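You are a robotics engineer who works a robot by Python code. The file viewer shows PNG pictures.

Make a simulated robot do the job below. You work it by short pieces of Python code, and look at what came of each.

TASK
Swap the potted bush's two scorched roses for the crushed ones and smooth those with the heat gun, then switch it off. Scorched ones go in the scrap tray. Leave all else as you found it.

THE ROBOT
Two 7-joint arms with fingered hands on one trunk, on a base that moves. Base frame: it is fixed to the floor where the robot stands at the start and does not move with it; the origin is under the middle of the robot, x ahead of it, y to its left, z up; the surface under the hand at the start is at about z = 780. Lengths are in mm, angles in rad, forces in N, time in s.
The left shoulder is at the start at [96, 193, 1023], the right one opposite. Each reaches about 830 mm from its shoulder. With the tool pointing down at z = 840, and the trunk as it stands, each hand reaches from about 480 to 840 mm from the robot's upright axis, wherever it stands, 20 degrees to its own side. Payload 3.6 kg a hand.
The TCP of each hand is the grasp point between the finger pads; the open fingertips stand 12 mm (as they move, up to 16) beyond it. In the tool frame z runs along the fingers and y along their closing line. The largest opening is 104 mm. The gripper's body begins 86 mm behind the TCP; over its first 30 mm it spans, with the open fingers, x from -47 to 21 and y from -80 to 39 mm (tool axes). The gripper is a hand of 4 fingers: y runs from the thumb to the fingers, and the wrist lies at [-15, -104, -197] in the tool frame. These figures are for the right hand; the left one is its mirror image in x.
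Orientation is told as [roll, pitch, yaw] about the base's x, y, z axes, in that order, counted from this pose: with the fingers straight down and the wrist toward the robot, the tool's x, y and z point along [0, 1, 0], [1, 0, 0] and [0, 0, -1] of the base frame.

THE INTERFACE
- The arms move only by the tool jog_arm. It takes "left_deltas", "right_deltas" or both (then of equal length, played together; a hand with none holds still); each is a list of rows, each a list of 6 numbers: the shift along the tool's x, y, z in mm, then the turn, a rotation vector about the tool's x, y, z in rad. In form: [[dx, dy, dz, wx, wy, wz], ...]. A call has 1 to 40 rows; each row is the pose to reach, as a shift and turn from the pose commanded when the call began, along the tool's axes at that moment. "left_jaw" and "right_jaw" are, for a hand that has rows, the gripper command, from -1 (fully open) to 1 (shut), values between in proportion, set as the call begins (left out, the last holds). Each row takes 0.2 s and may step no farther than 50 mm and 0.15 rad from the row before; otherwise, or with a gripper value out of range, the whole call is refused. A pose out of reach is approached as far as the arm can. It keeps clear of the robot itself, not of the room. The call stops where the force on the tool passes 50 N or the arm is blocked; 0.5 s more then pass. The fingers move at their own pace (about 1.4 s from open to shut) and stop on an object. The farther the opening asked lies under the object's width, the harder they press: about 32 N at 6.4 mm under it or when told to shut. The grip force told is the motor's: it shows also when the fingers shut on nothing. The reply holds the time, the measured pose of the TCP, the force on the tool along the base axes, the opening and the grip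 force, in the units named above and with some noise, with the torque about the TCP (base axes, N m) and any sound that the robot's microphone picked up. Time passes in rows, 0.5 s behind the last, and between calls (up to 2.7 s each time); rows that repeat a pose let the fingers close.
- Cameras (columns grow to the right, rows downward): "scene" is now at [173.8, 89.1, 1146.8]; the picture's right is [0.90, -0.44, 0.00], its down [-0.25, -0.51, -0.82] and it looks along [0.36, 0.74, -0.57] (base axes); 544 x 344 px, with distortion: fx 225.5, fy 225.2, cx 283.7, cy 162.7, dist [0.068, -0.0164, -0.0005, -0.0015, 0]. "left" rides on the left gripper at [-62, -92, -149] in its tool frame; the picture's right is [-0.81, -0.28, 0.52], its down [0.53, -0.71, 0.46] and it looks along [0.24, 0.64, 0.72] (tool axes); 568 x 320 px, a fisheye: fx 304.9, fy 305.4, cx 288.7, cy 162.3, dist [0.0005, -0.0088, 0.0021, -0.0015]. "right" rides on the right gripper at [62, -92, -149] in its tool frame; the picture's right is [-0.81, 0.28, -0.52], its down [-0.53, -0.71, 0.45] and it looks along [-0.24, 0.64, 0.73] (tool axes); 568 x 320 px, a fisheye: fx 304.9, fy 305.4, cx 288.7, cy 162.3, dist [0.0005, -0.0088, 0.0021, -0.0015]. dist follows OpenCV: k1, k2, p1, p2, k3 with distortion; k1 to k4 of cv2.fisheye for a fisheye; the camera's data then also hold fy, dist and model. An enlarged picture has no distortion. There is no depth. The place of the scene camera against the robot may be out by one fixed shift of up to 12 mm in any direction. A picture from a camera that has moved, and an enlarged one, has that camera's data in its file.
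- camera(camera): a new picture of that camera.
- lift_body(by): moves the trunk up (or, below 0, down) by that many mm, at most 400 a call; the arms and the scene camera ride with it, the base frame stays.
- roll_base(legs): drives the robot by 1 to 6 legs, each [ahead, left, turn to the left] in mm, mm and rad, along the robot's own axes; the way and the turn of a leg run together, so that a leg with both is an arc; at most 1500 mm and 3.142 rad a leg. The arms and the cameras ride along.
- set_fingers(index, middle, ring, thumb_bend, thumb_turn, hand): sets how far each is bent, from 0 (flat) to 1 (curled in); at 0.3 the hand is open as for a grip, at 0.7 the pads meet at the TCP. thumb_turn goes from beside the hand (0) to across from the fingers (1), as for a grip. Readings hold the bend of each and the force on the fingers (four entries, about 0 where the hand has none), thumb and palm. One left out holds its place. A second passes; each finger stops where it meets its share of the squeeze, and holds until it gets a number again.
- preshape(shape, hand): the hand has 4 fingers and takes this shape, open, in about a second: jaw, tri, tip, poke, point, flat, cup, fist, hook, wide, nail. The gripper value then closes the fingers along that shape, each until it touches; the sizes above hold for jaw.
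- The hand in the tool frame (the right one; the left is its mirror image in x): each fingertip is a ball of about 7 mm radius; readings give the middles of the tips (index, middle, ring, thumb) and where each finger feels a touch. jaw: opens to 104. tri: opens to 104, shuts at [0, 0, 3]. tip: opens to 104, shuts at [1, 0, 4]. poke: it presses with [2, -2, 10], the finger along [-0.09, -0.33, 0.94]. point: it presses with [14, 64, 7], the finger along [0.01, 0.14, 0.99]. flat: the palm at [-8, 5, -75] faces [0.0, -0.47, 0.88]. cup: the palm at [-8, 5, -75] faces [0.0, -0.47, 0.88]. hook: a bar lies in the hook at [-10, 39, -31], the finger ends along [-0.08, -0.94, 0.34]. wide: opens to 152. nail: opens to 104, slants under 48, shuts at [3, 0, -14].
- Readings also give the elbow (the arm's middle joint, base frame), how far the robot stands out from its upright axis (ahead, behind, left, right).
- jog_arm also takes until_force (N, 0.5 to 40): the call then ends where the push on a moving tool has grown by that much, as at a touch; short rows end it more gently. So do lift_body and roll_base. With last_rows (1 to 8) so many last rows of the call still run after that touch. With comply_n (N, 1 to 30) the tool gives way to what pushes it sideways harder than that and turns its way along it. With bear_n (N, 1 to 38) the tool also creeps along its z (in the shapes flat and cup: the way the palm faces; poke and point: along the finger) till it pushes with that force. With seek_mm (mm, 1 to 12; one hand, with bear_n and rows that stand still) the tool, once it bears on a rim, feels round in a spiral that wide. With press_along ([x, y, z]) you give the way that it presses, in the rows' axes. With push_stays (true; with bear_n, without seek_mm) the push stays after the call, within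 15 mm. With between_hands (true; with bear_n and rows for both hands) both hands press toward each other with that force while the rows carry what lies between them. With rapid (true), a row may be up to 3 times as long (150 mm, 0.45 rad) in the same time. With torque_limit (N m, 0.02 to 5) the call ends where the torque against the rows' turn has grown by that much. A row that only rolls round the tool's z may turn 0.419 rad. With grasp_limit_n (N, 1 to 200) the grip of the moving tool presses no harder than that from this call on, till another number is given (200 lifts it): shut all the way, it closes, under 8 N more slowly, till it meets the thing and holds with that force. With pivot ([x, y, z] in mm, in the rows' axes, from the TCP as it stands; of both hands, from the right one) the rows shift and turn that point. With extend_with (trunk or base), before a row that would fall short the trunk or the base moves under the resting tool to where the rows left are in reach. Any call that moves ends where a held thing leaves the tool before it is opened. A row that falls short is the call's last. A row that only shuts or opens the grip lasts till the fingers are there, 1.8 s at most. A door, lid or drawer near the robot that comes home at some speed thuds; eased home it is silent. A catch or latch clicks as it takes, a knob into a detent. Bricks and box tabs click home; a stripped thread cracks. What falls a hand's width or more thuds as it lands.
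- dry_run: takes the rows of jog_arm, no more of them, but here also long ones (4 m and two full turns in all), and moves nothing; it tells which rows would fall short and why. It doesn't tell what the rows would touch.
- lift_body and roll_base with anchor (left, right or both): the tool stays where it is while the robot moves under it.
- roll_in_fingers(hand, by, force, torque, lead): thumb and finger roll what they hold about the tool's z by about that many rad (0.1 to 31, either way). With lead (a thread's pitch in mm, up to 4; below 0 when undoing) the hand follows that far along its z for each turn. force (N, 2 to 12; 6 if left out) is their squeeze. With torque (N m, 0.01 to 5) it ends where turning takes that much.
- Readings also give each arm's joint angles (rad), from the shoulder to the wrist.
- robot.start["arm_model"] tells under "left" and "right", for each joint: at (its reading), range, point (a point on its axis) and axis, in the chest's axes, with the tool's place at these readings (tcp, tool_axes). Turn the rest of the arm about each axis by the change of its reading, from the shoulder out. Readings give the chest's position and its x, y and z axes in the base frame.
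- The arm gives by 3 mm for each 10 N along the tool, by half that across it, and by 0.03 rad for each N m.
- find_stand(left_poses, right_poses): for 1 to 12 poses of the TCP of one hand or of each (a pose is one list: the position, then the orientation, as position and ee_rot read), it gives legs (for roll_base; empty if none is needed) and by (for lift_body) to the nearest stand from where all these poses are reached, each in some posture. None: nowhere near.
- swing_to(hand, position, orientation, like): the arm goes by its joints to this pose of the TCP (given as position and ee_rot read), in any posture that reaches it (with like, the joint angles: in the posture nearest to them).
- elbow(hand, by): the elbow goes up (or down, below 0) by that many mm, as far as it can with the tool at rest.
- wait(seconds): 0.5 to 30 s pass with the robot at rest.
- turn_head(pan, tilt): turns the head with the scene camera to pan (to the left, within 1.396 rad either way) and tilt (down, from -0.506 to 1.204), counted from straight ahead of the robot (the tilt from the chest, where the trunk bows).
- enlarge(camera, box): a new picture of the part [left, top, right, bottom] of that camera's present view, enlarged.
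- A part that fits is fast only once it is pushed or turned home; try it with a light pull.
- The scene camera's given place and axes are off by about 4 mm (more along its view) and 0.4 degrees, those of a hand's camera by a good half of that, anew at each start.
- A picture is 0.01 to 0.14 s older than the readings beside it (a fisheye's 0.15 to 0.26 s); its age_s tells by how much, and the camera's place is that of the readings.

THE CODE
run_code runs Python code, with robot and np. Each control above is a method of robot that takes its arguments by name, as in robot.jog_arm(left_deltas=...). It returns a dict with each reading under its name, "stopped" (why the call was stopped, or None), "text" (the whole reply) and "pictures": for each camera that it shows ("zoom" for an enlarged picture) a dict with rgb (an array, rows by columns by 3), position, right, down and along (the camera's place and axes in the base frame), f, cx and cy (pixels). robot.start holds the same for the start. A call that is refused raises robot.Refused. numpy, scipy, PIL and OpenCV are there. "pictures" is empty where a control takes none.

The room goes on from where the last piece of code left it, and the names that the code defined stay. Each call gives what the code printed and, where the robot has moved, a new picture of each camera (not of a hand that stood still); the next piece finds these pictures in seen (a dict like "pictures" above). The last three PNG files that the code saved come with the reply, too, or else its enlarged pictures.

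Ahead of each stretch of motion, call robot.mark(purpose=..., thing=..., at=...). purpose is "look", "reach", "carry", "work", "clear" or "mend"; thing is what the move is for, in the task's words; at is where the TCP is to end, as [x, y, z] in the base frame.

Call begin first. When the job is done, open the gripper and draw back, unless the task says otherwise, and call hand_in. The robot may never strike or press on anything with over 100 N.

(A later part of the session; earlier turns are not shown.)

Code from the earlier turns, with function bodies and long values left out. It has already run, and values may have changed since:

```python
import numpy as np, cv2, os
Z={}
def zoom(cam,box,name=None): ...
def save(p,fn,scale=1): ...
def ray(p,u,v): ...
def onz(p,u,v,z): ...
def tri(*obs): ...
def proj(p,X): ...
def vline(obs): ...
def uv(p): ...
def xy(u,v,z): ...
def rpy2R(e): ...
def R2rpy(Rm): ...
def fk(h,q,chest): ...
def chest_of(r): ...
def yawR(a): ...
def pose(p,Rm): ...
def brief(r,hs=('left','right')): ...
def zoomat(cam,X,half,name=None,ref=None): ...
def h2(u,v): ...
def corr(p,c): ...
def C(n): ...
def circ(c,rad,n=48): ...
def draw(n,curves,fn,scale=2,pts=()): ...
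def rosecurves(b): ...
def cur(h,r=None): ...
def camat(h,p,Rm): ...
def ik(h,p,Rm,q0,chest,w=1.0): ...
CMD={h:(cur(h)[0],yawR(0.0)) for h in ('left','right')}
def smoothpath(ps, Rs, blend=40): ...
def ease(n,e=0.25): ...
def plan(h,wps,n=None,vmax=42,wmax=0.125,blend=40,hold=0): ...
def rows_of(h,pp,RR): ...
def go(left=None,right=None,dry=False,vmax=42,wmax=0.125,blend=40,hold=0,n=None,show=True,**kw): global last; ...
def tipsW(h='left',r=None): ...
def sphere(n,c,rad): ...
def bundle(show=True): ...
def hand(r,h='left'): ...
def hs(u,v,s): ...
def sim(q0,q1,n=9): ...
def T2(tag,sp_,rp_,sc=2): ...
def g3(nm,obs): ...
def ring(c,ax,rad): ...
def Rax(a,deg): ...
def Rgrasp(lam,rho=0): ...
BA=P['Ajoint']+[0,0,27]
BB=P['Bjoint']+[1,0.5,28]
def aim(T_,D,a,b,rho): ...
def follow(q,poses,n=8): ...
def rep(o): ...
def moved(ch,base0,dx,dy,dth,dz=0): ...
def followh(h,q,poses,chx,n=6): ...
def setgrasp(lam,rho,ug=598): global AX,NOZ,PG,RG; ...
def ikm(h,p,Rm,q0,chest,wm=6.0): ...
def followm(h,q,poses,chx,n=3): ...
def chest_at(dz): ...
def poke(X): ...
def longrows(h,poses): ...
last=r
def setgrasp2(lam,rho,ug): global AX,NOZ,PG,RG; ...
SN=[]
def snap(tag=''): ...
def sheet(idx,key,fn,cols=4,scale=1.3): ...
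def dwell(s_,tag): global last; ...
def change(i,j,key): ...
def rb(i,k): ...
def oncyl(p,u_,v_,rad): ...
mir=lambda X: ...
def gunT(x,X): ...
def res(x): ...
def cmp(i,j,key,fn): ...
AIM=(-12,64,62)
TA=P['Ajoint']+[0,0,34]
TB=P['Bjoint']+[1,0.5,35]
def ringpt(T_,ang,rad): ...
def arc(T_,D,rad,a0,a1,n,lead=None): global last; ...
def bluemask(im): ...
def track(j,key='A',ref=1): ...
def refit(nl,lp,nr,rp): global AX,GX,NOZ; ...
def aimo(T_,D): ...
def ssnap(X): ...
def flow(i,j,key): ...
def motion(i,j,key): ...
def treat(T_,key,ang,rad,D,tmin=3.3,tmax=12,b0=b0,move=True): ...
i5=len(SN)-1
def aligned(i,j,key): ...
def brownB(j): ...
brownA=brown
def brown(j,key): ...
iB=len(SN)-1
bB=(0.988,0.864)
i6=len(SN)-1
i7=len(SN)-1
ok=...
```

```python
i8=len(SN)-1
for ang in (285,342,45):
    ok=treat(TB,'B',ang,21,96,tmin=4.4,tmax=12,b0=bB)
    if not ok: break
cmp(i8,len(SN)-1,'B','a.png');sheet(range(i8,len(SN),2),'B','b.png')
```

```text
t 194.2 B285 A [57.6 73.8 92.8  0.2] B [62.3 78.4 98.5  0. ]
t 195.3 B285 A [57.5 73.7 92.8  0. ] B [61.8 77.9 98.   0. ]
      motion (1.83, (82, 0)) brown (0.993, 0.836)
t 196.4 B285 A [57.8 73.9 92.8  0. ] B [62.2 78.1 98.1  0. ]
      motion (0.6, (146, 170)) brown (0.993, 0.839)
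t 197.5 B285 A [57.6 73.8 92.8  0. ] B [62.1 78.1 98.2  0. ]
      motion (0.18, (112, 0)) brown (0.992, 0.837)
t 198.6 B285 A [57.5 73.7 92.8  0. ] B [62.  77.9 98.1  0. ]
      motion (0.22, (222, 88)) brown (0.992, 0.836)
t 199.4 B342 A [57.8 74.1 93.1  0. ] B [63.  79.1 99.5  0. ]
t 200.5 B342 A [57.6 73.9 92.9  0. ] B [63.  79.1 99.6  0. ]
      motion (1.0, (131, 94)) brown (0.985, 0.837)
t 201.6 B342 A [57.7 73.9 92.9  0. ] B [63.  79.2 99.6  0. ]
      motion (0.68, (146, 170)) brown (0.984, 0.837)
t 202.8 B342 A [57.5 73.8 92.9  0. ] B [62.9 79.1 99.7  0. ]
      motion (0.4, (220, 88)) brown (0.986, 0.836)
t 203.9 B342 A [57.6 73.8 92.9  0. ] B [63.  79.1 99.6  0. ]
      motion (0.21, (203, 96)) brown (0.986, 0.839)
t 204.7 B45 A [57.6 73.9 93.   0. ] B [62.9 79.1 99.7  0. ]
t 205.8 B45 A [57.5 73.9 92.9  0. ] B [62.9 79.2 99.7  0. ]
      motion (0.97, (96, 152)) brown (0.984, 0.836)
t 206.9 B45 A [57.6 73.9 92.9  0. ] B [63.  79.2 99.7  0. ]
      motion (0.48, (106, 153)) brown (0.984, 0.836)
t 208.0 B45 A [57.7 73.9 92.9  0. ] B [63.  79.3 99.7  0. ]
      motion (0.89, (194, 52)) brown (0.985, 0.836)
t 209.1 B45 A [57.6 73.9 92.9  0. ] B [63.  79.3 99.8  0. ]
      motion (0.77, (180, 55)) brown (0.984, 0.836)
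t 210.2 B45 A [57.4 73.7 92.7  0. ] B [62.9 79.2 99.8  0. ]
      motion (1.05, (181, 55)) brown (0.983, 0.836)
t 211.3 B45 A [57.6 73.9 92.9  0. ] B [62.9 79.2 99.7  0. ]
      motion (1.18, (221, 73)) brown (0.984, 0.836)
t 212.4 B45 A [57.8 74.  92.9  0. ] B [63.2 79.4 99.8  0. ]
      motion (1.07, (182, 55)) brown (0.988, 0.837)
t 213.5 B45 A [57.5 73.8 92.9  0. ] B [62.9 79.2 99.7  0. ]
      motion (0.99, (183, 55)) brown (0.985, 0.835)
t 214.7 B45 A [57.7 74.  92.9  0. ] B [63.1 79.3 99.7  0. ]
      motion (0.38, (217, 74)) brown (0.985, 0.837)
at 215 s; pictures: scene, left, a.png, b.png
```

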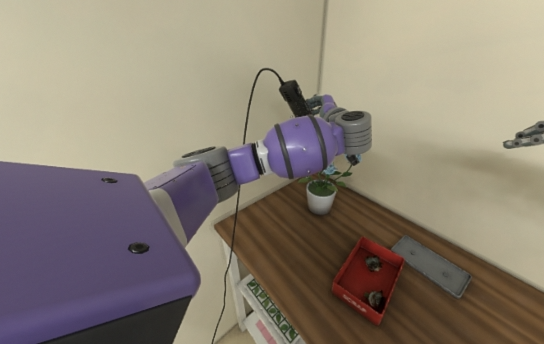

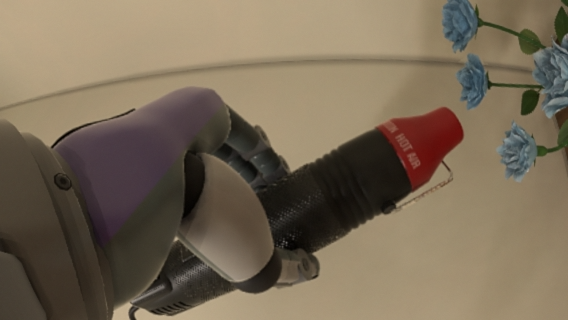

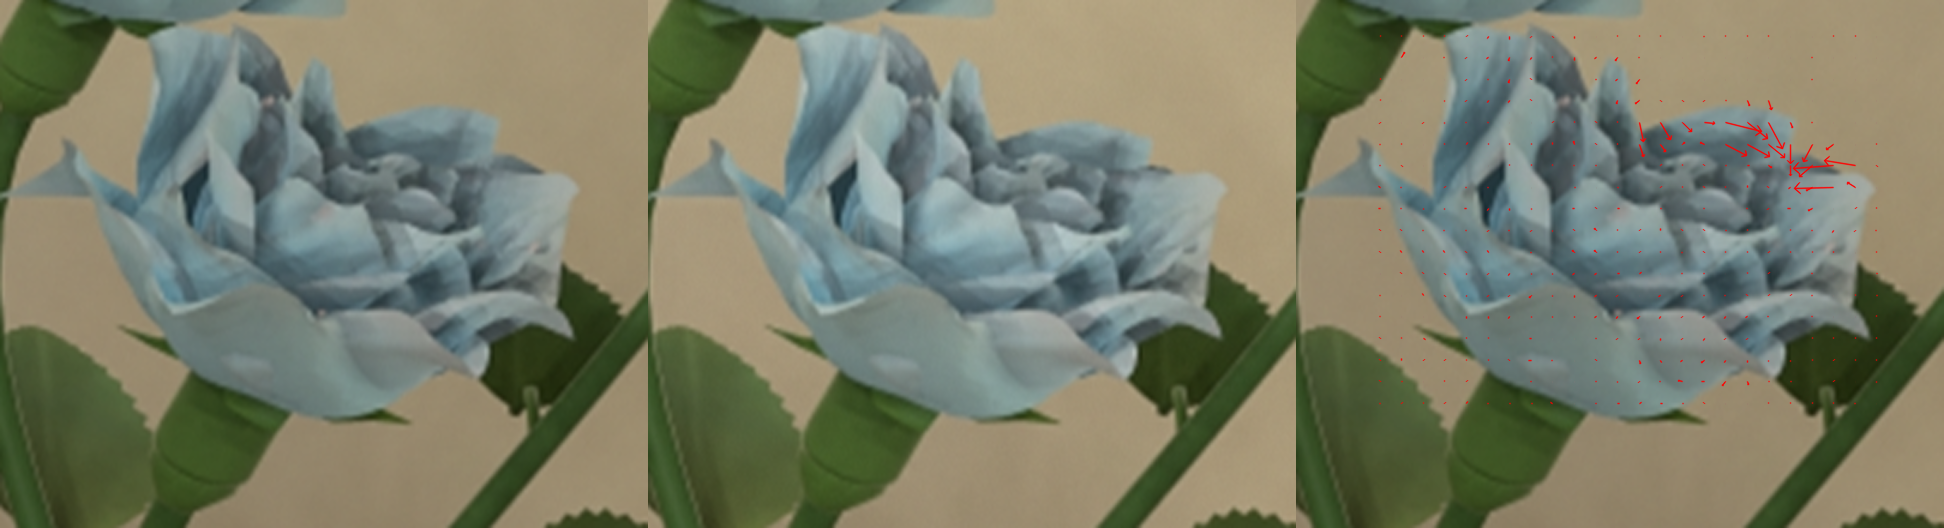

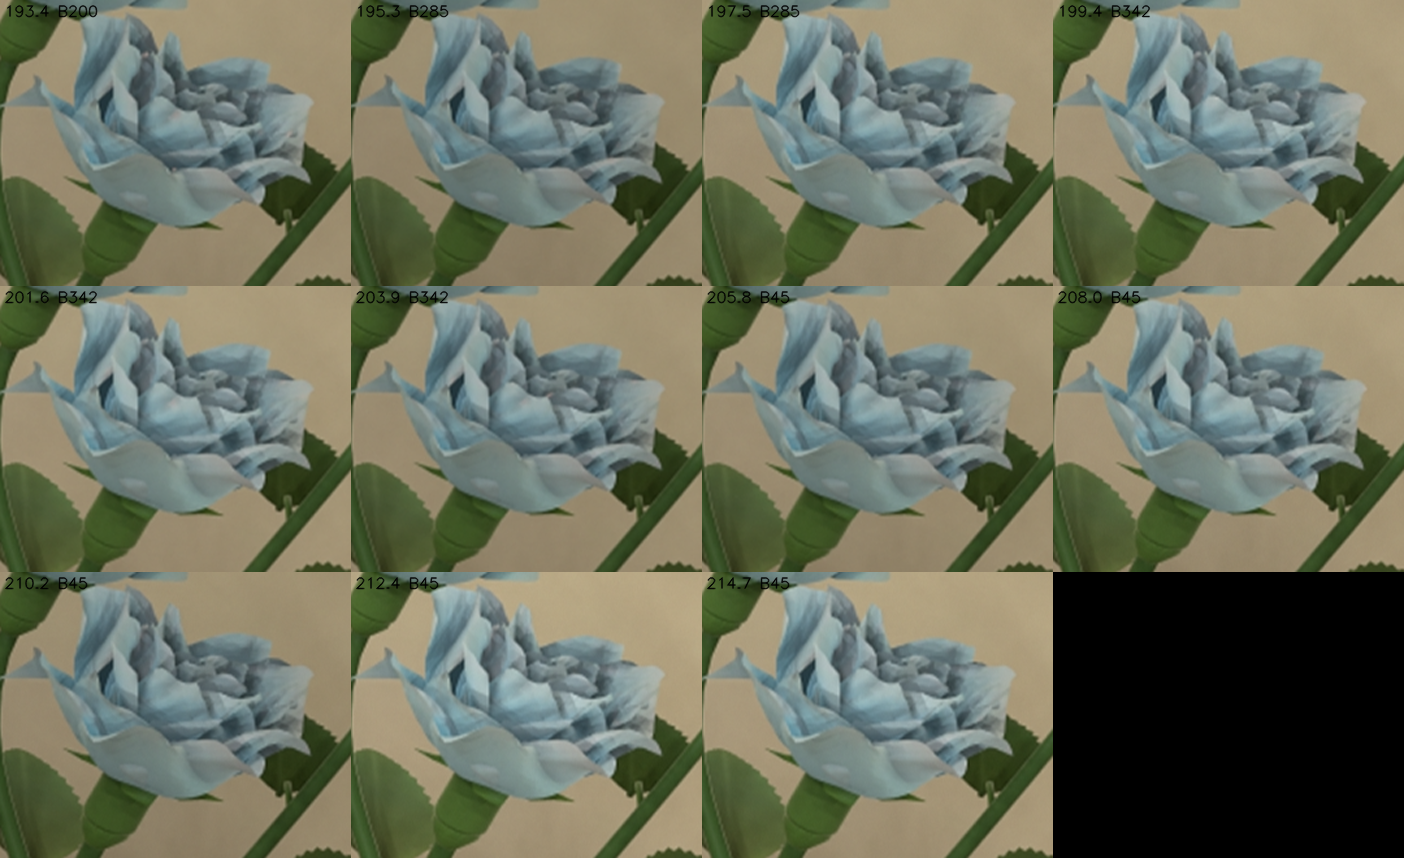

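```python
print(cur('left'), CMD['left'])
print(TA,TB,BA,BB,AIM,bB)
print(len(SN))
```

```text
(array([ 626.8,  455.7, 1196.3]), array([[-0.5,  0.8, -0.3],
       [ 0.2,  0.4,  0.9],
       [ 0.8,  0.4, -0.4]])) (array([ 627.8,  456.2, 1197. ]), array([[-0.5,  0.8, -0.3],
       [ 0.2,  0.4,  0.9],
       [ 0.8,  0.4, -0.4]]))
[690.6 530.2 997.5] [ 719.5  431.1 1013.1] [690.6 530.2 990.5] [ 719.5  431.1 1006.1] (-12, 64, 62) (0.988, 0.864)
96
at 215 s; pictures: none, as the robot has not moved
```

```python
robot.mark(purpose='work',thing='second crushed rose (smooth with the heat gun)',at=[float(x) for x in CMD['left'][0]])
ok=treat(TB,'B',45,21,96,tmin=1.1,tmax=5,b0=bB,move=False)
print([(i,s['t'],s['tag']) for i,s in enumerate(SN)])
```

```text
t 214.7 B45 A [57.3 73.7 92.8  0. ] B [62.8 79.1 99.8  0. ]
t 215.8 B45 A [57.6 73.9 92.8  0. ] B [63.  79.2 99.7  0. ]
      motion (0.33, (52, 112)) brown (0.984, 0.836)
[(0, 106.7, 'before'), (1, 111.2, 'A170'), (2, 112.2, 'A170'), (3, 113.2, 'A170'), (4, 114.7, 'A140'), (5, 115.8, 'A140'), (6, 116.8, 'A140'), (7, 117.8, 'A140'), (8, 118.7, 'A118'), (9, 119.7, 'A118'), (10, 120.7, 'A118'), (11, 121.7, 'A118'), (12, 122.9, 'ring'), (13, 124.8, 'ring315'), (14, 126.7, 'ring45'), (15, 128.7, 'ring135'), (16, 130.7, 'ring225'), (17, 131.6, 'A95'), (18, 132.8, 'A95'), (19, 134.0, 'A95'), (20, 135.2, 'A95'), (21, 136.4, 'A95'), (22, 137.6, 'A95'), (23, 138.5, 'A170'), (24, 139.7, 'A170'), (25, 140.8, 'A170'), (26, 141.9, 'A170'), (27, 142.6, 'A235'), (28, 143.7, 'A235'), (29, 144.8, 'A235'), (30, 146.0, 'A235'), (31, 146.9, 'A295'), (32, 148.0, 'A295'), (33, 149.1, 'A295'), (34, 149.6, 'A288'), (35, 150.7, 'A288'), (36, 151.9, 'A288'), (37, 153.0, 'A288'), (38, 154.1, 'A288'), (39, 155.2, 'A288'), (40, 156.3, 'A288'), (41, 157.4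, 'A288'), (42, 158.3, 'A345'), (43, 159.4, 'A345'), (44, 160.5, 'A345'), (45, 161.6, 'A345'), (46, 162.4, 'A45'), (47, 163.5, 'A45'), (48, 164.6, 'A45'), (49, 165.7, 'A45'), (50, 166.4, 'A108'), (51, 167.6, 'A108'), (52, 168.7, 'A108'), (53, 169.8, 'A108'), (54, 171.2, 'B115'), (55, 172.3, 'B115'), (56, 173.5, 'B115'), (57, 174.8, 'B115'), (58, 175.9, 'B115'), (59, 177.1, 'B115'), (60, 178.2, 'B115'), (61, 179.2, 'B115'), (62, 180.3, 'B115'), (63, 180.3, 'B115'), (64, 181.4, 'B115'), (65, 182.6, 'B115'), (66, 183.7, 'B115'), (67, 184.8, 'B115'), (68, 185.8, 'B115'), (69, 186.9, 'B115'), (70, 187.9, 'B200'), (71, 189.0, 'B200'), (72, 190.1, 'B200'), (73, 191.2, 'B200'), (74, 192.3, 'B200'), (75, 193.4, 'B200'), (76, 194.2, 'B285'), (77, 195.3, 'B285'), (78, 196.4, 'B285'), (79, 197.5, 'B285'), (80, 198.6, 'B285'), (81, 199.4, 'B342'), (82, 200.5, 'B342'), (83, 201.6, 'B342'), (84, 202.8, 'B342'), (85, 203.9, 'B342'), (86, 204.7, 'B45'), (87, 205.8, 'B45'), (88, 206.9, 'B45'), (89, 208.0, 'B45'), (90, 209.1, 'B45'), (91, 210.2, 'B45'), (92, 211.3, 'B45'), (93, 212.4, 'B45'), (94, 213.5, 'B45'), (95, 214.7, 'B45'), (96, 214.7, 'B45'), (97, 215.8, 'B45')]
at 216 s; pictures: scene, 486_zoom.png, 488_zoom.png
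```

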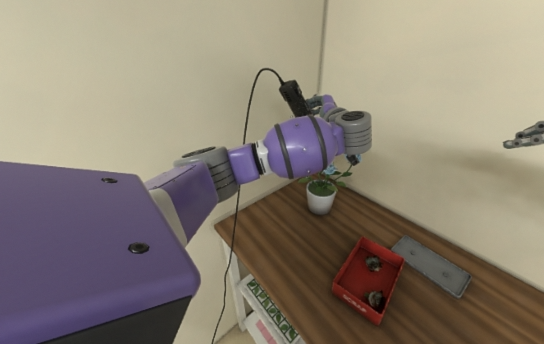

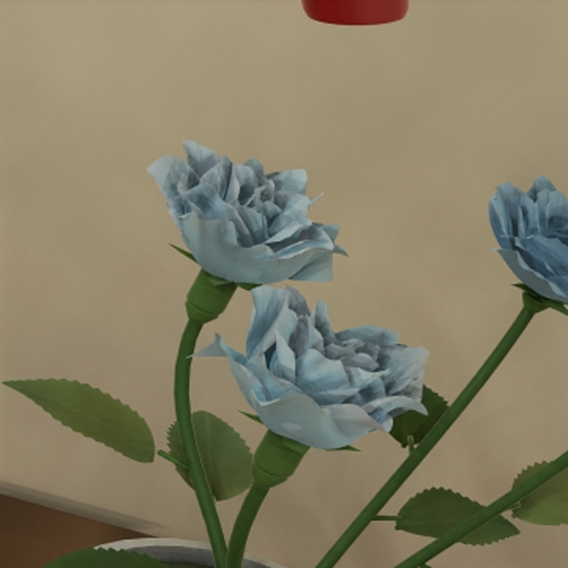

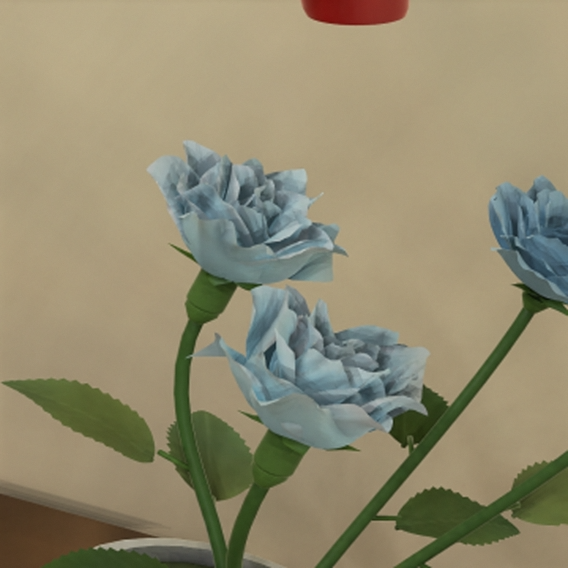

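```python
up=lambda x,s=2.4: cv2.resize(x,None,fx=s,fy=s,interpolation=cv2.INTER_CUBIC)
save(np.vstack([np.hstack([up(SN[0]['A']),up(SN[-1]['A'])]),np.hstack([up(SN[0]['B']),up(SN[-1]['B'])])]),'ba.png')
z=robot.enlarge(camera='right',box=[125,98,215,165])['pictures']['zoom']
save(up(np.asarray(z['rgb']).astype(np.uint8),1.8),'all.png')
z=robot.camera(camera='left')['pictures']['left']
save(up(np.asarray(z['rgb']).astype(np.uint8),1.8),'l.png')
print(last['time_s'])
```

```text
215.8
at 216 s; pictures: ba.png, all.png, l.png
```

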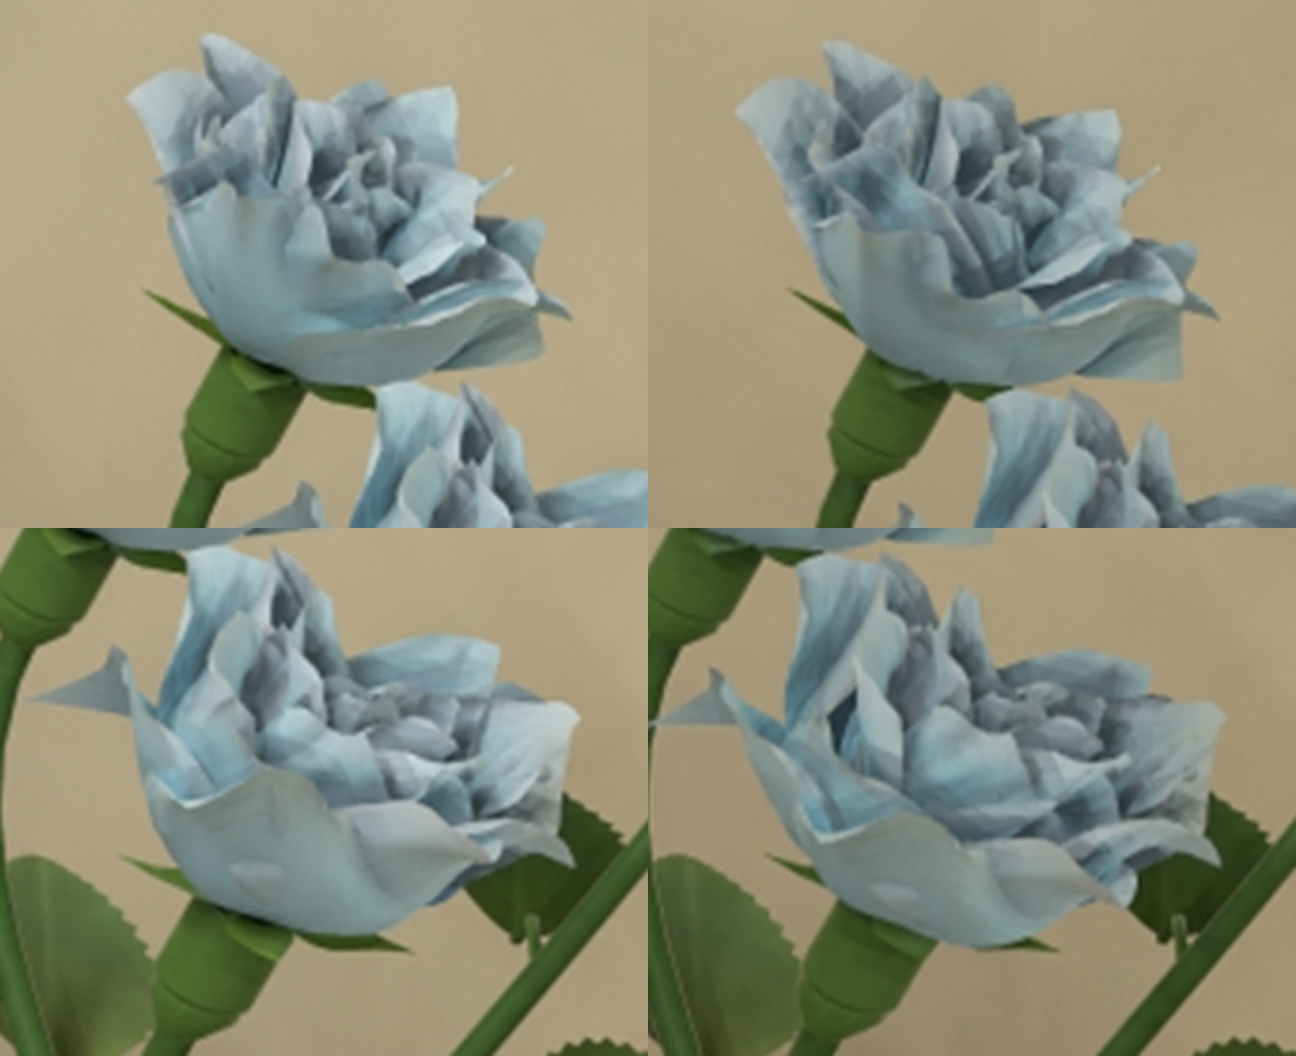

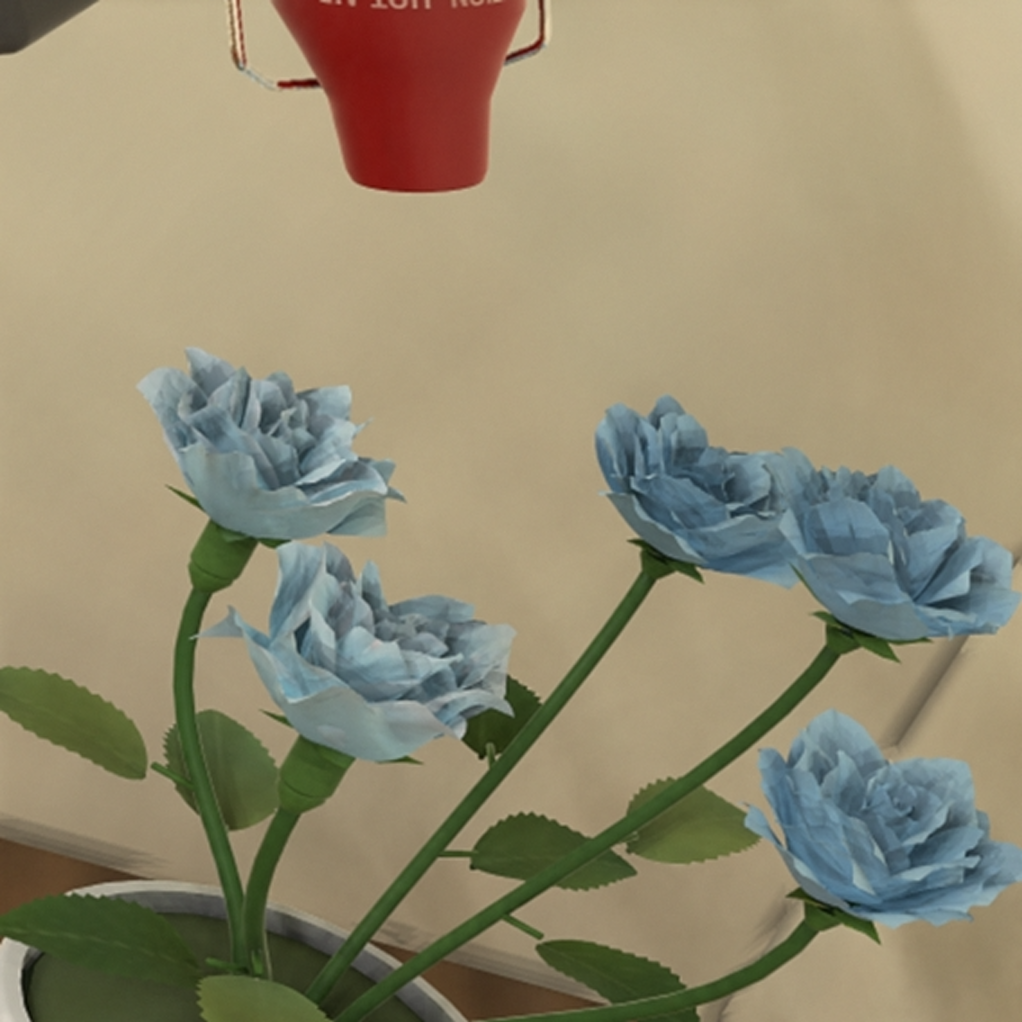

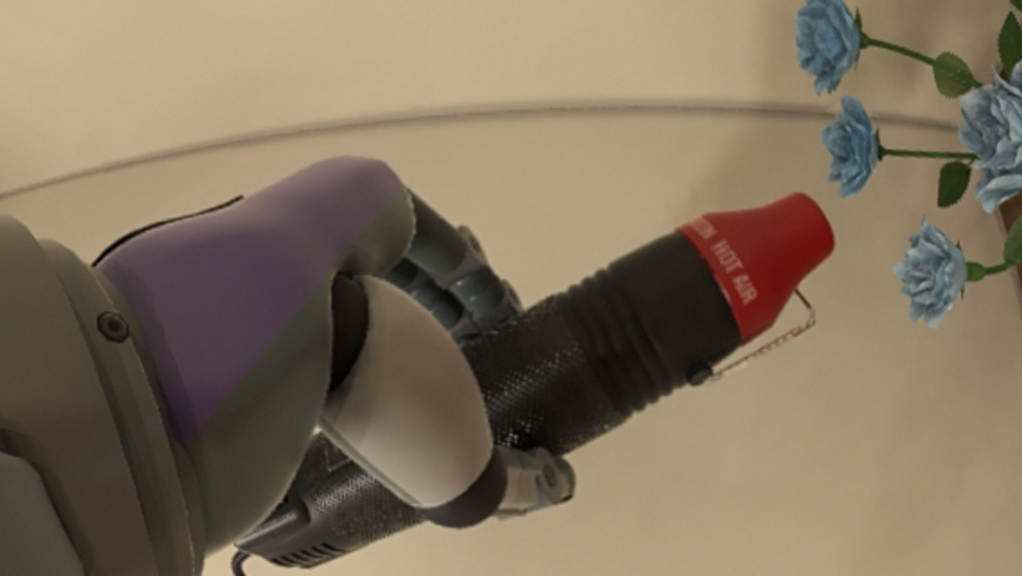

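```python
for i in (0,11,22,33,41,53,62,69,75,85,97):
    print(i,SN[i]['t'],SN[i]['tag'],np.round(SN[i]['st'][0][:3],1),np.round(SN[i]['st'][1][:3],1))
cmp(0,53,'A','cA.png')
cmp(53,97,'B','cB.png')
z=robot.enlarge(camera='left',box=[440,0,568,190])['pictures']['zoom']
a=np.asarray(z['rgb']).astype(np.uint8);print(a.shape)
save(up(np.rot90(a,-1).copy(),2),'l.png')
```

```text
0 106.7 before [ 62.7  80.7 100.8] [ 68.8  85.5 105.8]
11 121.7 A118 [61.  78.7 99.3] [ 71.3  89.1 112.4]
22 137.6 A95 [58.9 75.9 95. ] [ 69.1  86.3 108.2]
33 149.1 A295 [59.  76.  95.3] [ 67.2  84.  105. ]
41 157.4 A288 [57.2 73.6 92.5] [ 66.4  83.1 103.9]
53 169.8 A108 [58.6 75.4 94.9] [ 70.5  88.  110.5]
62 180.3 B115 [57.4 73.8 92.7] [62.4 77.9 96.7]
69 186.9 B115 [57.5 73.8 92.9] [62.6 78.4 97.8]
75 193.4 B200 [57.1 73.2 92. ] [60.4 75.8 94.9]
85 203.9 B342 [57.6 73.8 92.9] [63.  79.1 99.6]
97 215.8 B45 [57.6 73.9 92.8] [63.  79.2 99.7]
(568, 568, 3)
at 216 s; pictures: cA.png, cB.png, l.png
```

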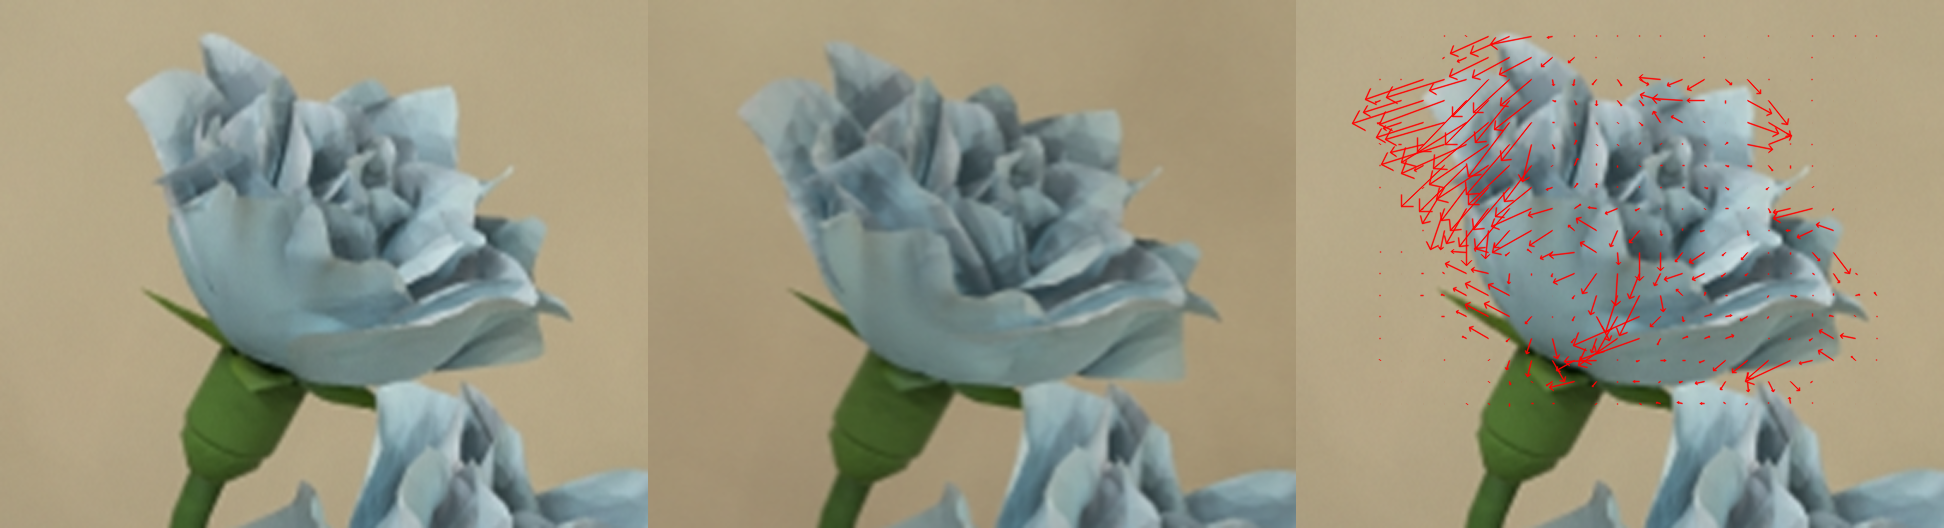

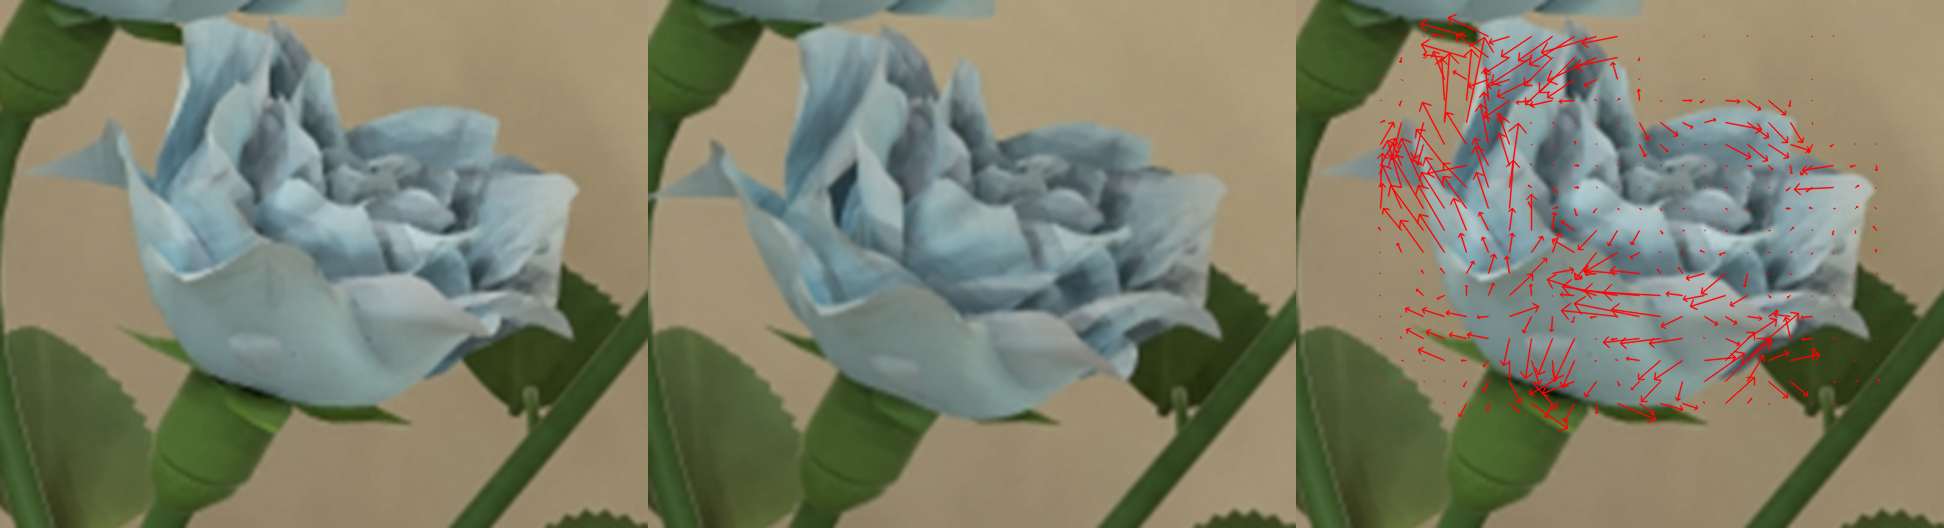

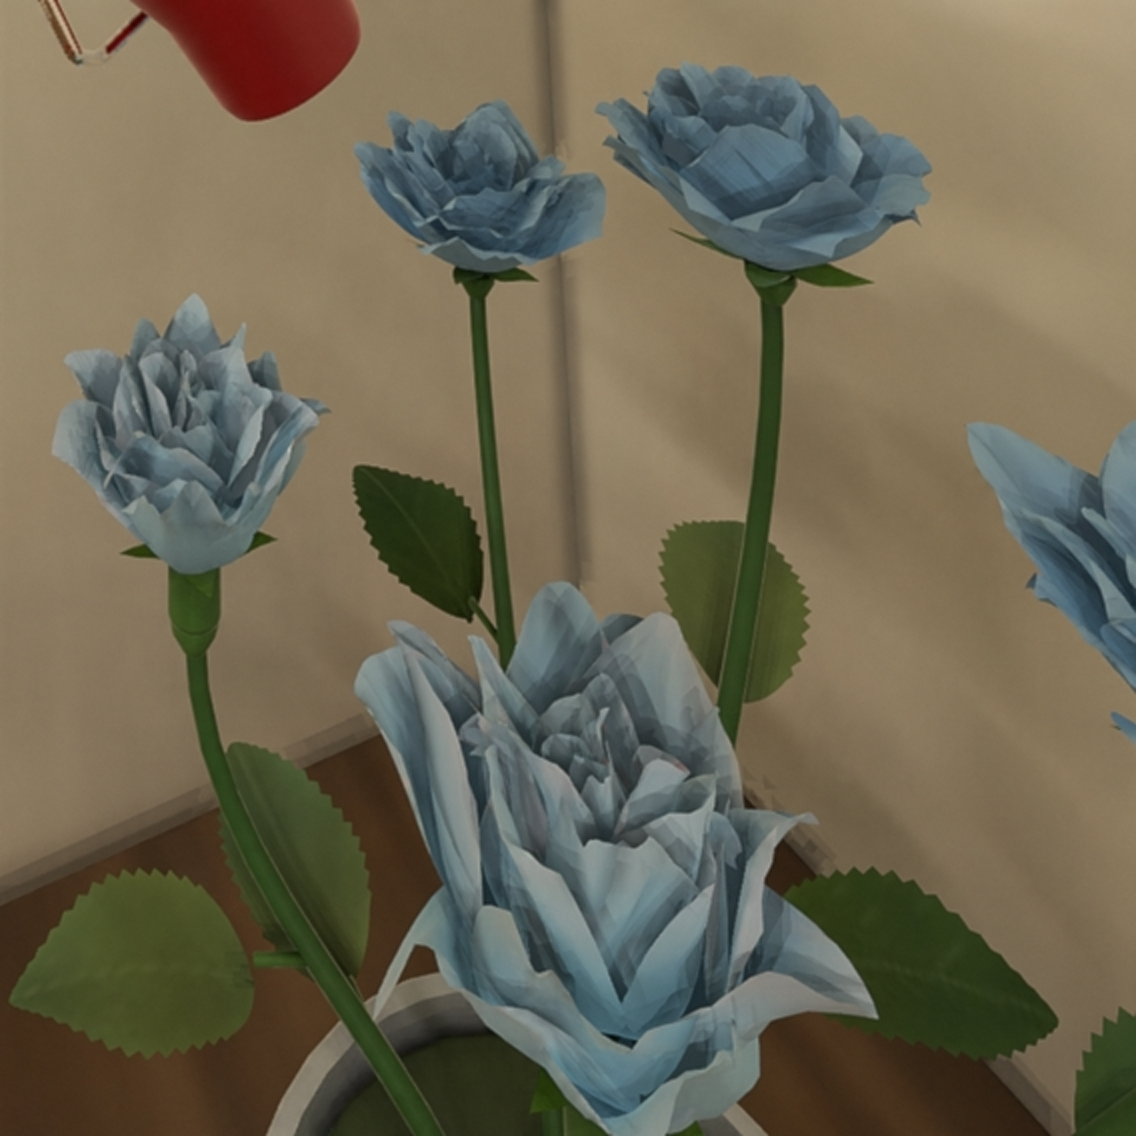

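```python
import matplotlib
def gridimg(im,s=4):
    a=up(im,s).copy()
    for x in range(0,im.shape[1],20):
        cv2.line(a,(int(x*s),0),(int(x*s),8),(255,0,0),1);cv2.putText(a,str(x),(int(x*s)+2,20),cv2.FONT_HERSHEY_SIMPLEX,0.4,(255,0,0),1)
    for y in range(0,im.shape[0],20):
        cv2.line(a,(0,int(y*s)),(8,int(y*s)),(255,0,0),1);cv2.putText(a,str(y),(10,int(y*s)+4),cv2.FONT_HERSHEY_SIMPLEX,0.4,(255,0,0),1)
    return a
save(np.hstack([gridimg(SN[0]['A'],3.5),gridimg(SN[0]['B'],3.5)]),'g.png')
```

```text
at 216 s; pictures: g.png
```

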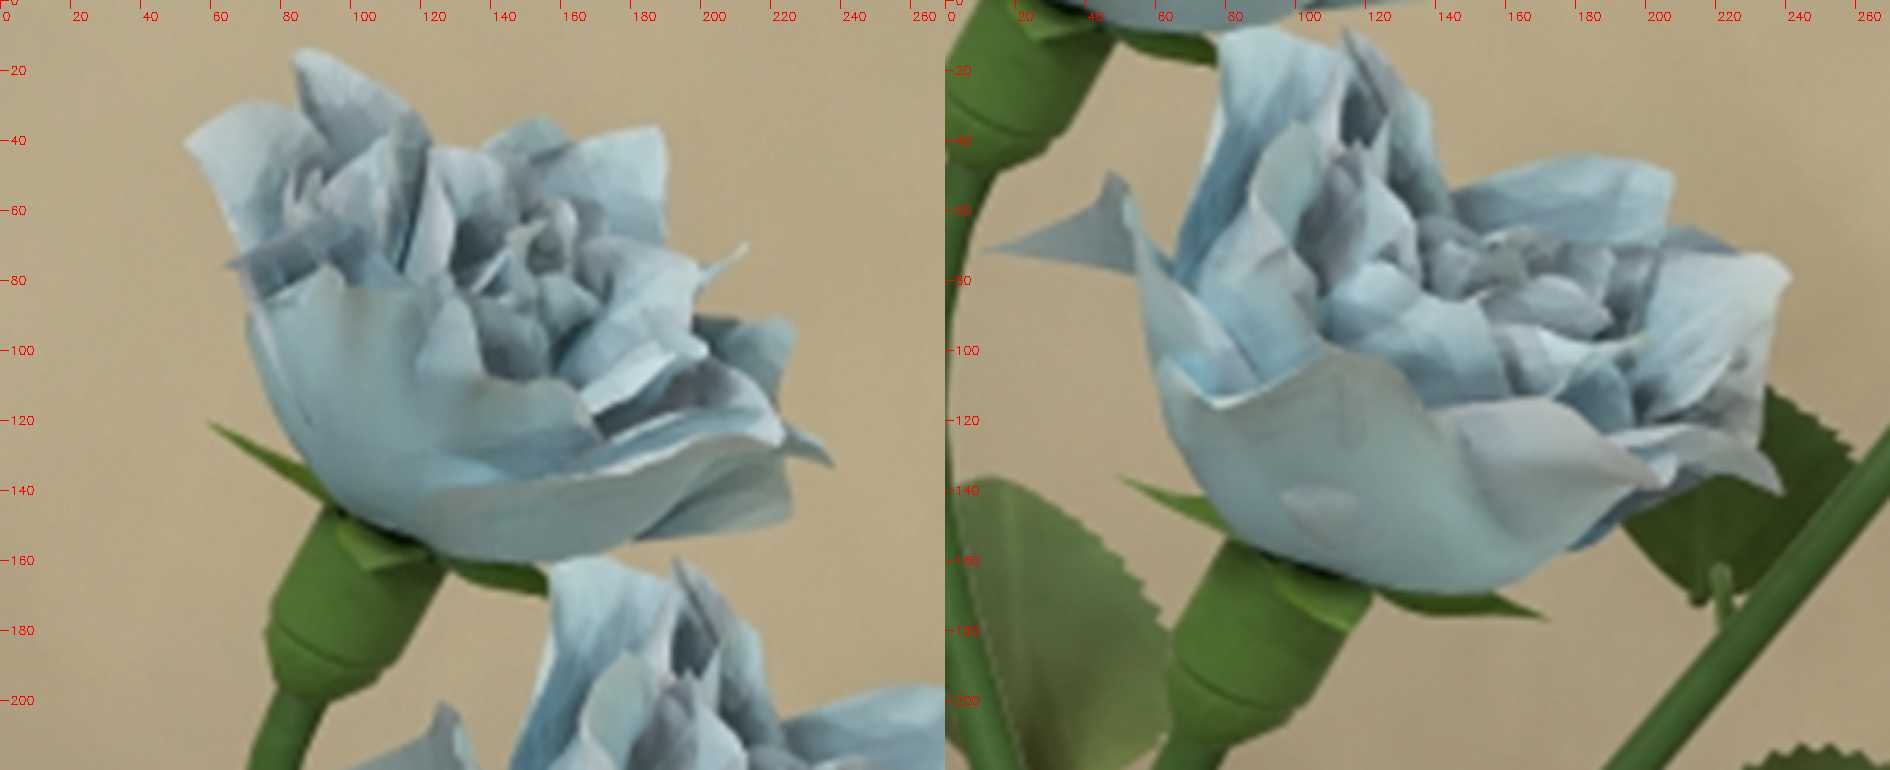

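```python
def track(key,pts,i0,i1):
    P={k:np.array(v,np.float32) for k,v in pts.items()};out={k:[P[k].copy()] for k in P}
    g=lambda x: cv2.cvtColor(x,cv2.COLOR_RGB2GRAY)
    prev=g(aligned(i0,i0,key)[1])
    for j in range(i0+1,i1+1):
        cu=g(aligned(i0,j,key)[1]).astype(np.float32);cu=np.clip(cu*prev.mean()/cu.mean(),0,255).astype(np.uint8)
        p0=np.array([P[k] for k in P],np.float32).reshape(-1,1,2)
        p1,st,_=cv2.calcOpticalFlowPyrLK(prev,cu,p0,None,winSize=(13,13),maxLevel=2)
        for k,q in zip(P,p1.reshape(-1,2)): P[k]=q;out[k].append(q.copy())
        prev=cu
    return {k:np.array(v) for k,v in out.items()}
ptsA=dict(L1=(55,41),L2=(86,16),L3=(66,75),F=(94,77),F2=(164,112),in1=(116,34),bk0=(154,35),bk1=(187,38),sp=(212,71),bk2=(224,93),sp2=(236,132),nr=(224,147),nr2=(218,126),c=(160,60))
TRA=track('A',ptsA,0,54)
print('        '+' '.join(f'{k:>5}' for k in TRA))
for n_ in range(55):
    print(f"{SN[n_]['t']:6.1f} {SN[n_]['tag']:8}"+' '.join(f"{np.linalg.norm(v[n_]-v[0]):5.1f}" for v in TRA.values()))
ptsB=dict(L0=(47,52),L1=(80,12),L2=(115,10),L3=(102,37),in1=(136,30),bk=(206,51),bk1=(215,67),R=(238,76),R2=(237,139),F=(206,137),F2=(112,99),F3=(78,115),c=(165,67))
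TRB=track('B',ptsB,50,97)
print('        '+' '.join(f'{k:>5}' for k in TRB))
for n_ in range(48):
    print(f"{SN[50+n_]['t']:6.1f} {SN[50+n_]['tag']:8}"+' '.join(f"{np.linalg.norm(v[n_]-v[0]):5.1f}" for v in TRB.values()))
```

```text
12.3   8.1   8.4   2.4   1.7   0.5   4.7  13.6   3.5   9.7   1.4   3.0   0.6   0.5
 136.4 A95      11.9   8.6   8.6   2.4   1.6   0.6   4.5  13.6   2.8   9.8   1.7   2.7   0.6   0.6
 137.6 A95      11.7   8.4   8.7   2.4   1.7   0.4   4.6  13.5   3.1  10.1   1.4   2.7   0.6   0.6
 138.5 A170     11.9   8.6   8.8   2.5   1.7   0.1   5.9  14.0   9.0  10.2   2.1   2.8   0.5   0.4
 139.7 A170     11.4   8.3   8.5   2.4   1.8   0.4   4.5  13.8   9.0  10.3   2.4   2.5   0.6   0.6
 140.8 A170     11.4   8.5   8.6   2.5   1.6   0.3   5.8  13.9   9.0   9.6   2.6   2.3   0.6   0.6
 141.9 A170     11.2   8.3   8.8   2.4   1.7   0.3   5.8  14.0   9.0   9.6   3.1   2.1   0.8   0.5
 142.6 A235     10.8   8.5   8.6   2.6   1.6   0.5   4.0  13.9   9.1   9.4   3.0   1.8   0.7   0.6
 143.7 A235     10.7   8.5   8.6   2.6   1.8   0.3   5.1  13.6   9.2  10.1   3.7   1.7   0.9   0.4
 144.8 A235     10.8   8.6   8.7   2.7   1.7   0.3   5.3  13.6   9.3   9.9   3.6   1.6   0.7   0.5
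 146.0 A235     10.8   8.4   8.7   2.7   1.7   0.3   5.2  13.7   9.3   9.9   3.8   1.6   0.7   0.5
 146.9 A295     10.2   7.8   8.9   2.4   1.5   0.8   2.0  14.0   9.5   7.5   3.8   1.6   1.0   0.5
 148.0 A295     10.1   8.6   9.1   2.8   1.5   0.5   4.9  13.9   9.8   7.5   3.0   2.1   0.9   0.5
 149.1 A295     10.0   8.3   9.2   4.3   1.1   0.6   5.6  13.9   9.6   7.8   3.8   2.1   0.8   0.6
 149.6 A288     10.3   8.5   9.2   5.1   1.6   1.0   5.0  13.9   9.7   7.9   3.5   2.0   1.1   0.6
 150.7 A288     10.0   8.6   9.3   6.9   3.2   0.9   4.9  14.1   9.6   8.1   3.8   2.2   1.1   0.5
 151.9 A288     10.1   8.5   9.5   9.0   4.7   1.1   4.7  14.0   9.7   8.1   4.0   2.2   1.0   0.5
 153.0 A288     10.0   8.6   9.7  10.2   5.8   1.2   4.8  14.0   9.6   8.5   3.8   2.2   1.1   0.6
 154.1 A288     10.1   8.5   9.8  10.9   7.2   1.3   5.1  13.9   9.5   8.6   3.9   2.3   1.0   0.5
 155.2 A288     10.2   8.5  10.1  11.3   8.8   1.4   5.1  14.0   9.5   8.5   4.1   2.6   0.9   0.5
 156.3 A288     10.2   8.3  10.3  11.4   9.7   1.5   5.2  13.8   9.5   8.1   4.3   2.5   1.1   0.6
 157.4 A288      9.9   8.3  10.4  11.5   9.8   1.6   4.7  13.8   9.5   8.7   4.3   3.1   1.0   0.6
 158.3 A345      9.8   7.4  11.0  11.6   9.8   1.6   4.6  14.1   9.1   9.9   4.5   2.8   1.2   0.6
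 159.4 A345     10.1   8.0  10.9  11.6   9.8   1.6   4.0  13.7   9.1   8.5   4.5   3.6   1.2   0.6
 160.5 A345      9.8   7.9  11.2  11.6   9.8   1.7   4.2  13.7   9.0   9.4   4.8   3.6   1.2   0.6
 161.6 A345      9.8   7.9  11.4  11.6   9.8   2.0   4.3  13.7   9.1   9.7   4.8   3.8   1.1   0.6
 162.4 A45       9.6   7.4  11.4  11.8   9.8   2.4   5.2  13.7   9.0  10.5   4.2   3.9   0.8   0.5
 163.5 A45      10.3   7.5  11.9  11.6   9.7   2.0   4.5  13.5   9.0  10.5   4.5   3.5   1.1   0.6
 164.6 A45      10.1   7.6  12.2  11.7   9.7   2.1   4.9  13.3   9.0  12.1   4.5   3.8   1.1   0.6
 165.7 A45      10.1   7.6  12.3  11.7   9.8   2.1   5.0  13.3   8.9  12.4   4.8   4.4   1.1   0.6
 166.4 A108     10.2   8.1  12.0  11.7  10.0   2.3   6.1  14.1   8.5  64.4   5.5   2.7   0.9   0.5
 167.6 A108     10.5   8.3  11.4  11.6   9.8   2.1   6.3  13.5   8.7  63.8   5.3   3.4   1.1   0.6
 168.7 A108     10.2   8.2  11.7  11.6   9.9   2.3   6.3  13.6   8.9  63.6   5.4   3.8   1.2   0.6
 169.8 A108      9.9   8.2  11.7  11.6   9.9   2.5   6.5  13.6   8.8  63.0   5.6   4.5   1.2   0.6
 171.2 B115      9.8  13.3  10.9  11.8  10.0   4.0   4.5  14.0   8.6  66.2   5.7   5.6   1.3   0.5
           L0    L1    L2    L3   in1    bk   bk1     R    R2     F    F2    F3     c
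 166.4 A108      0.0   0.0   0.0   0.0   0.0   0.0   0.0   0.0   0.0   0.0   0.0   0.0   0.0
 167.6 A108      0.5   0.2   0.1   0.1   0.3   0.1   0.5   0.2   0.2   0.1   0.1   0.1   0.3
 168.7 A108      0.2   0.1   0.1   0.1   0.2   0.2   0.5   0.4   0.2   0.2   0.2   0.1   0.2
 169.8 A108      0.5   0.2   0.1   0.2   0.3   0.2   0.4   0.4   0.3   0.2   0.2   0.2   0.2
 171.2 B115      0.8   0.7   0.5   1.4  18.8  25.5   1.5   0.6   0.5   0.7   2.1  17.5   0.9
 172.3 B115      0.7   0.7   0.6   1.3  19.1  27.3   1.4   0.7   0.6   0.5   2.3  17.8   0.9
 173.5 B115      1.0   0.1   0.6   1.1  19.0  28.8   1.4   0.4   0.6   0.6   2.4  17.5   0.9
 174.8 B115      0.3   1.7   2.6   0.4  19.5  30.9   1.4   0.4   0.6   0.5   1.1  17.1   0.8
 175.9 B115      2.1   3.9   4.8   0.8  20.3  32.2   1.5   0.4   0.6   0.1   1.9  16.4   0.9
 177.1 B115      3.8   5.6   6.7   3.4  21.1  33.8   1.5   0.4   0.7   1.1   3.0  15.6   0.9
 178.2 B115      5.8   7.3   8.4   5.0  21.9  35.5   1.5   0.4   0.7   1.5   4.2  15.1   0.9
 179.2 B115      7.6   8.9   9.5   6.8  22.7  38.9   1.7   0.5   0.6   2.1   5.4  14.8   0.9
 180.3 B115      9.3   9.4  10.5   8.0  23.7  43.4   1.6   0.7   0.7   2.7   6.2  14.2   0.8
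 180.3 B115      9.3   9.4  10.5   8.0  23.5  49.3   1.7   0.8   0.7   2.7   6.2  14.2   0.9
 181.4 B115     10.7   9.7  11.0   8.4  24.0  53.0   1.7   1.0   0.7   3.5   7.1  14.2   0.8
 182.6 B115     12.3   9.6  11.0   8.4  23.8  53.0   1.8   1.0   0.7   4.2   7.8  13.6   0.8
 183.7 B115     14.1   9.6  11.0   8.4  23.8  53.0   1.8   1.2   0.8   5.0   8.7  13.8   0.8
 184.8 B115     15.5   9.6  11.0   8.4  23.6  53.0   1.9   1.5   0.8   5.6   9.6  13.8   0.8
 185.8 B115     17.2   9.5  10.9   8.4  23.5  53.0   1.8   1.7   0.8   6.4  10.6  13.8   0.8
 186.9 B115     17.9   9.4  11.0   8.4  23.4  53.0   2.0   1.7   0.8   7.2  11.3  13.7   0.9
 187.9 B200     18.1   9.5  11.3   8.5  23.3  53.0   1.6   1.4   1.0   7.8  11.8  14.1   0.7
 189.0 B200     18.0   9.3  11.3   8.5  23.5  53.0   1.8   1.5   1.0   9.1  12.4  13.3   0.8
 190.1 B200     18.1   9.1  11.1   8.4  23.4  53.0   1.9   1.7   1.1  10.6  12.9  13.3   0.9
 191.2 B200     18.0   9.0  11.1   8.3  23.2  53.0   1.8   1.7   1.2  12.4  13.2  13.3   0.9
 192.3 B200     18.1   9.0  10.9   8.4  23.1  53.0   1.9   1.8   1.2  14.0  13.2  12.9   1.0
 193.4 B200     18.0   8.9  10.8   8.2  22.8  53.0   2.0   1.9   1.3  14.0  13.2  13.1   0.9
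 194.2 B285     18.2   9.3  10.7   8.7  21.9  53.0   3.0   3.0   1.0  14.7  13.3  13.3   0.4
 195.3 B285     18.1   9.1  11.1   8.8  23.1  53.0   3.5   2.8   1.3  14.5  13.3  13.5   0.7
 196.4 B285     18.2   9.0  11.0   8.6  23.0  53.0   3.5   3.1   1.4  14.3  13.2  13.6   0.6
 197.5 B285     18.1   8.8  10.9   8.6  23.0  53.0   3.6   3.3   1.4  14.3  13.2  13.7   0.7
 198.6 B285     18.1   8.8  11.0   8.6  22.9  53.0   3.5   3.4   1.4  14.5  13.2  13.7   0.7
 199.4 B342     18.1   8.8  10.5   8.6  22.8  53.0   3.1   3.4   1.1  14.5  13.2  14.0   0.8
 200.5 B342     18.0   8.6  10.9   8.6  23.0  53.0   2.8   3.9   1.5  14.4  13.2  14.5   0.7
 201.6 B342     18.0   8.4  10.6   8.5  22.8  53.0   2.7   4.1   1.5  14.3  13.1  14.5   0.7
 202.8 B342     17.9   8.5  10.6   8.5  22.8  53.0   2.9   4.0   1.6  14.2  13.1  14.6   0.8
 203.9 B342     17.9   8.3  10.7   8.4  22.9  53.0   2.9   4.2   1.6  14.3  13.1  14.9   0.7
 204.7 B45      17.8   8.2  10.5   8.3  23.1  53.0   3.3   4.8   1.4  14.5  13.2  14.6   0.5
 205.8 B45      18.1   8.4  10.6   8.4  22.7  53.0   3.1   4.8   1.4  14.6  13.3  15.5   0.8
 206.9 B45      17.9   8.2  10.5   8.2  22.4  53.0   3.1   4.8   1.6  14.5  13.1  15.3   0.7
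 208.0 B45      18.0   8.3  10.5   8.3  22.3  53.0   4.1   4.8   1.6  14.6  13.2  15.2   0.6
 209.1 B45      18.0   8.2  10.5   8.3  22.5  53.0   3.4   5.0   1.7  14.6  13.2  15.4   0.7
 210.2 B45      18.2   8.2  10.5   8.4  21.7  53.0   3.2   5.2   1.6  14.8  13.4  16.1   0.5
 211.3 B45      18.2   8.0  10.3   8.2  21.6  53.0   3.1   5.1   1.7  14.8  13.3  16.4   0.7
 212.4 B45      18.2   8.0  10.2   8.3  21.3  53.0   3.2   5.5   1.7  14.8  13.3  16.2   0.8
 213.5 B45      18.2   7.9  10.1   8.2  21.6  53.0   3.4   5.4   1.7  14.8  13.4  16.4   0.9
 214.7 B45      18.2   7.8  10.1   8.2  19.6  53.0   3.7   5.6   1.8  14.8  13.4  16.3   0.9
 214.7 B45      18.2   7.7  10.1   8.2  19.6  53.0   3.7   5.7   1.8  14.9  13.4  16.5   0.9
 215.8 B45      18.2   7.8   9.9   8.2  19.4  53.0   3.5   5.7   1.9  14.9  13.4  16.2   0.8
at 216 s; pictures: none, as the robot has not moved
```

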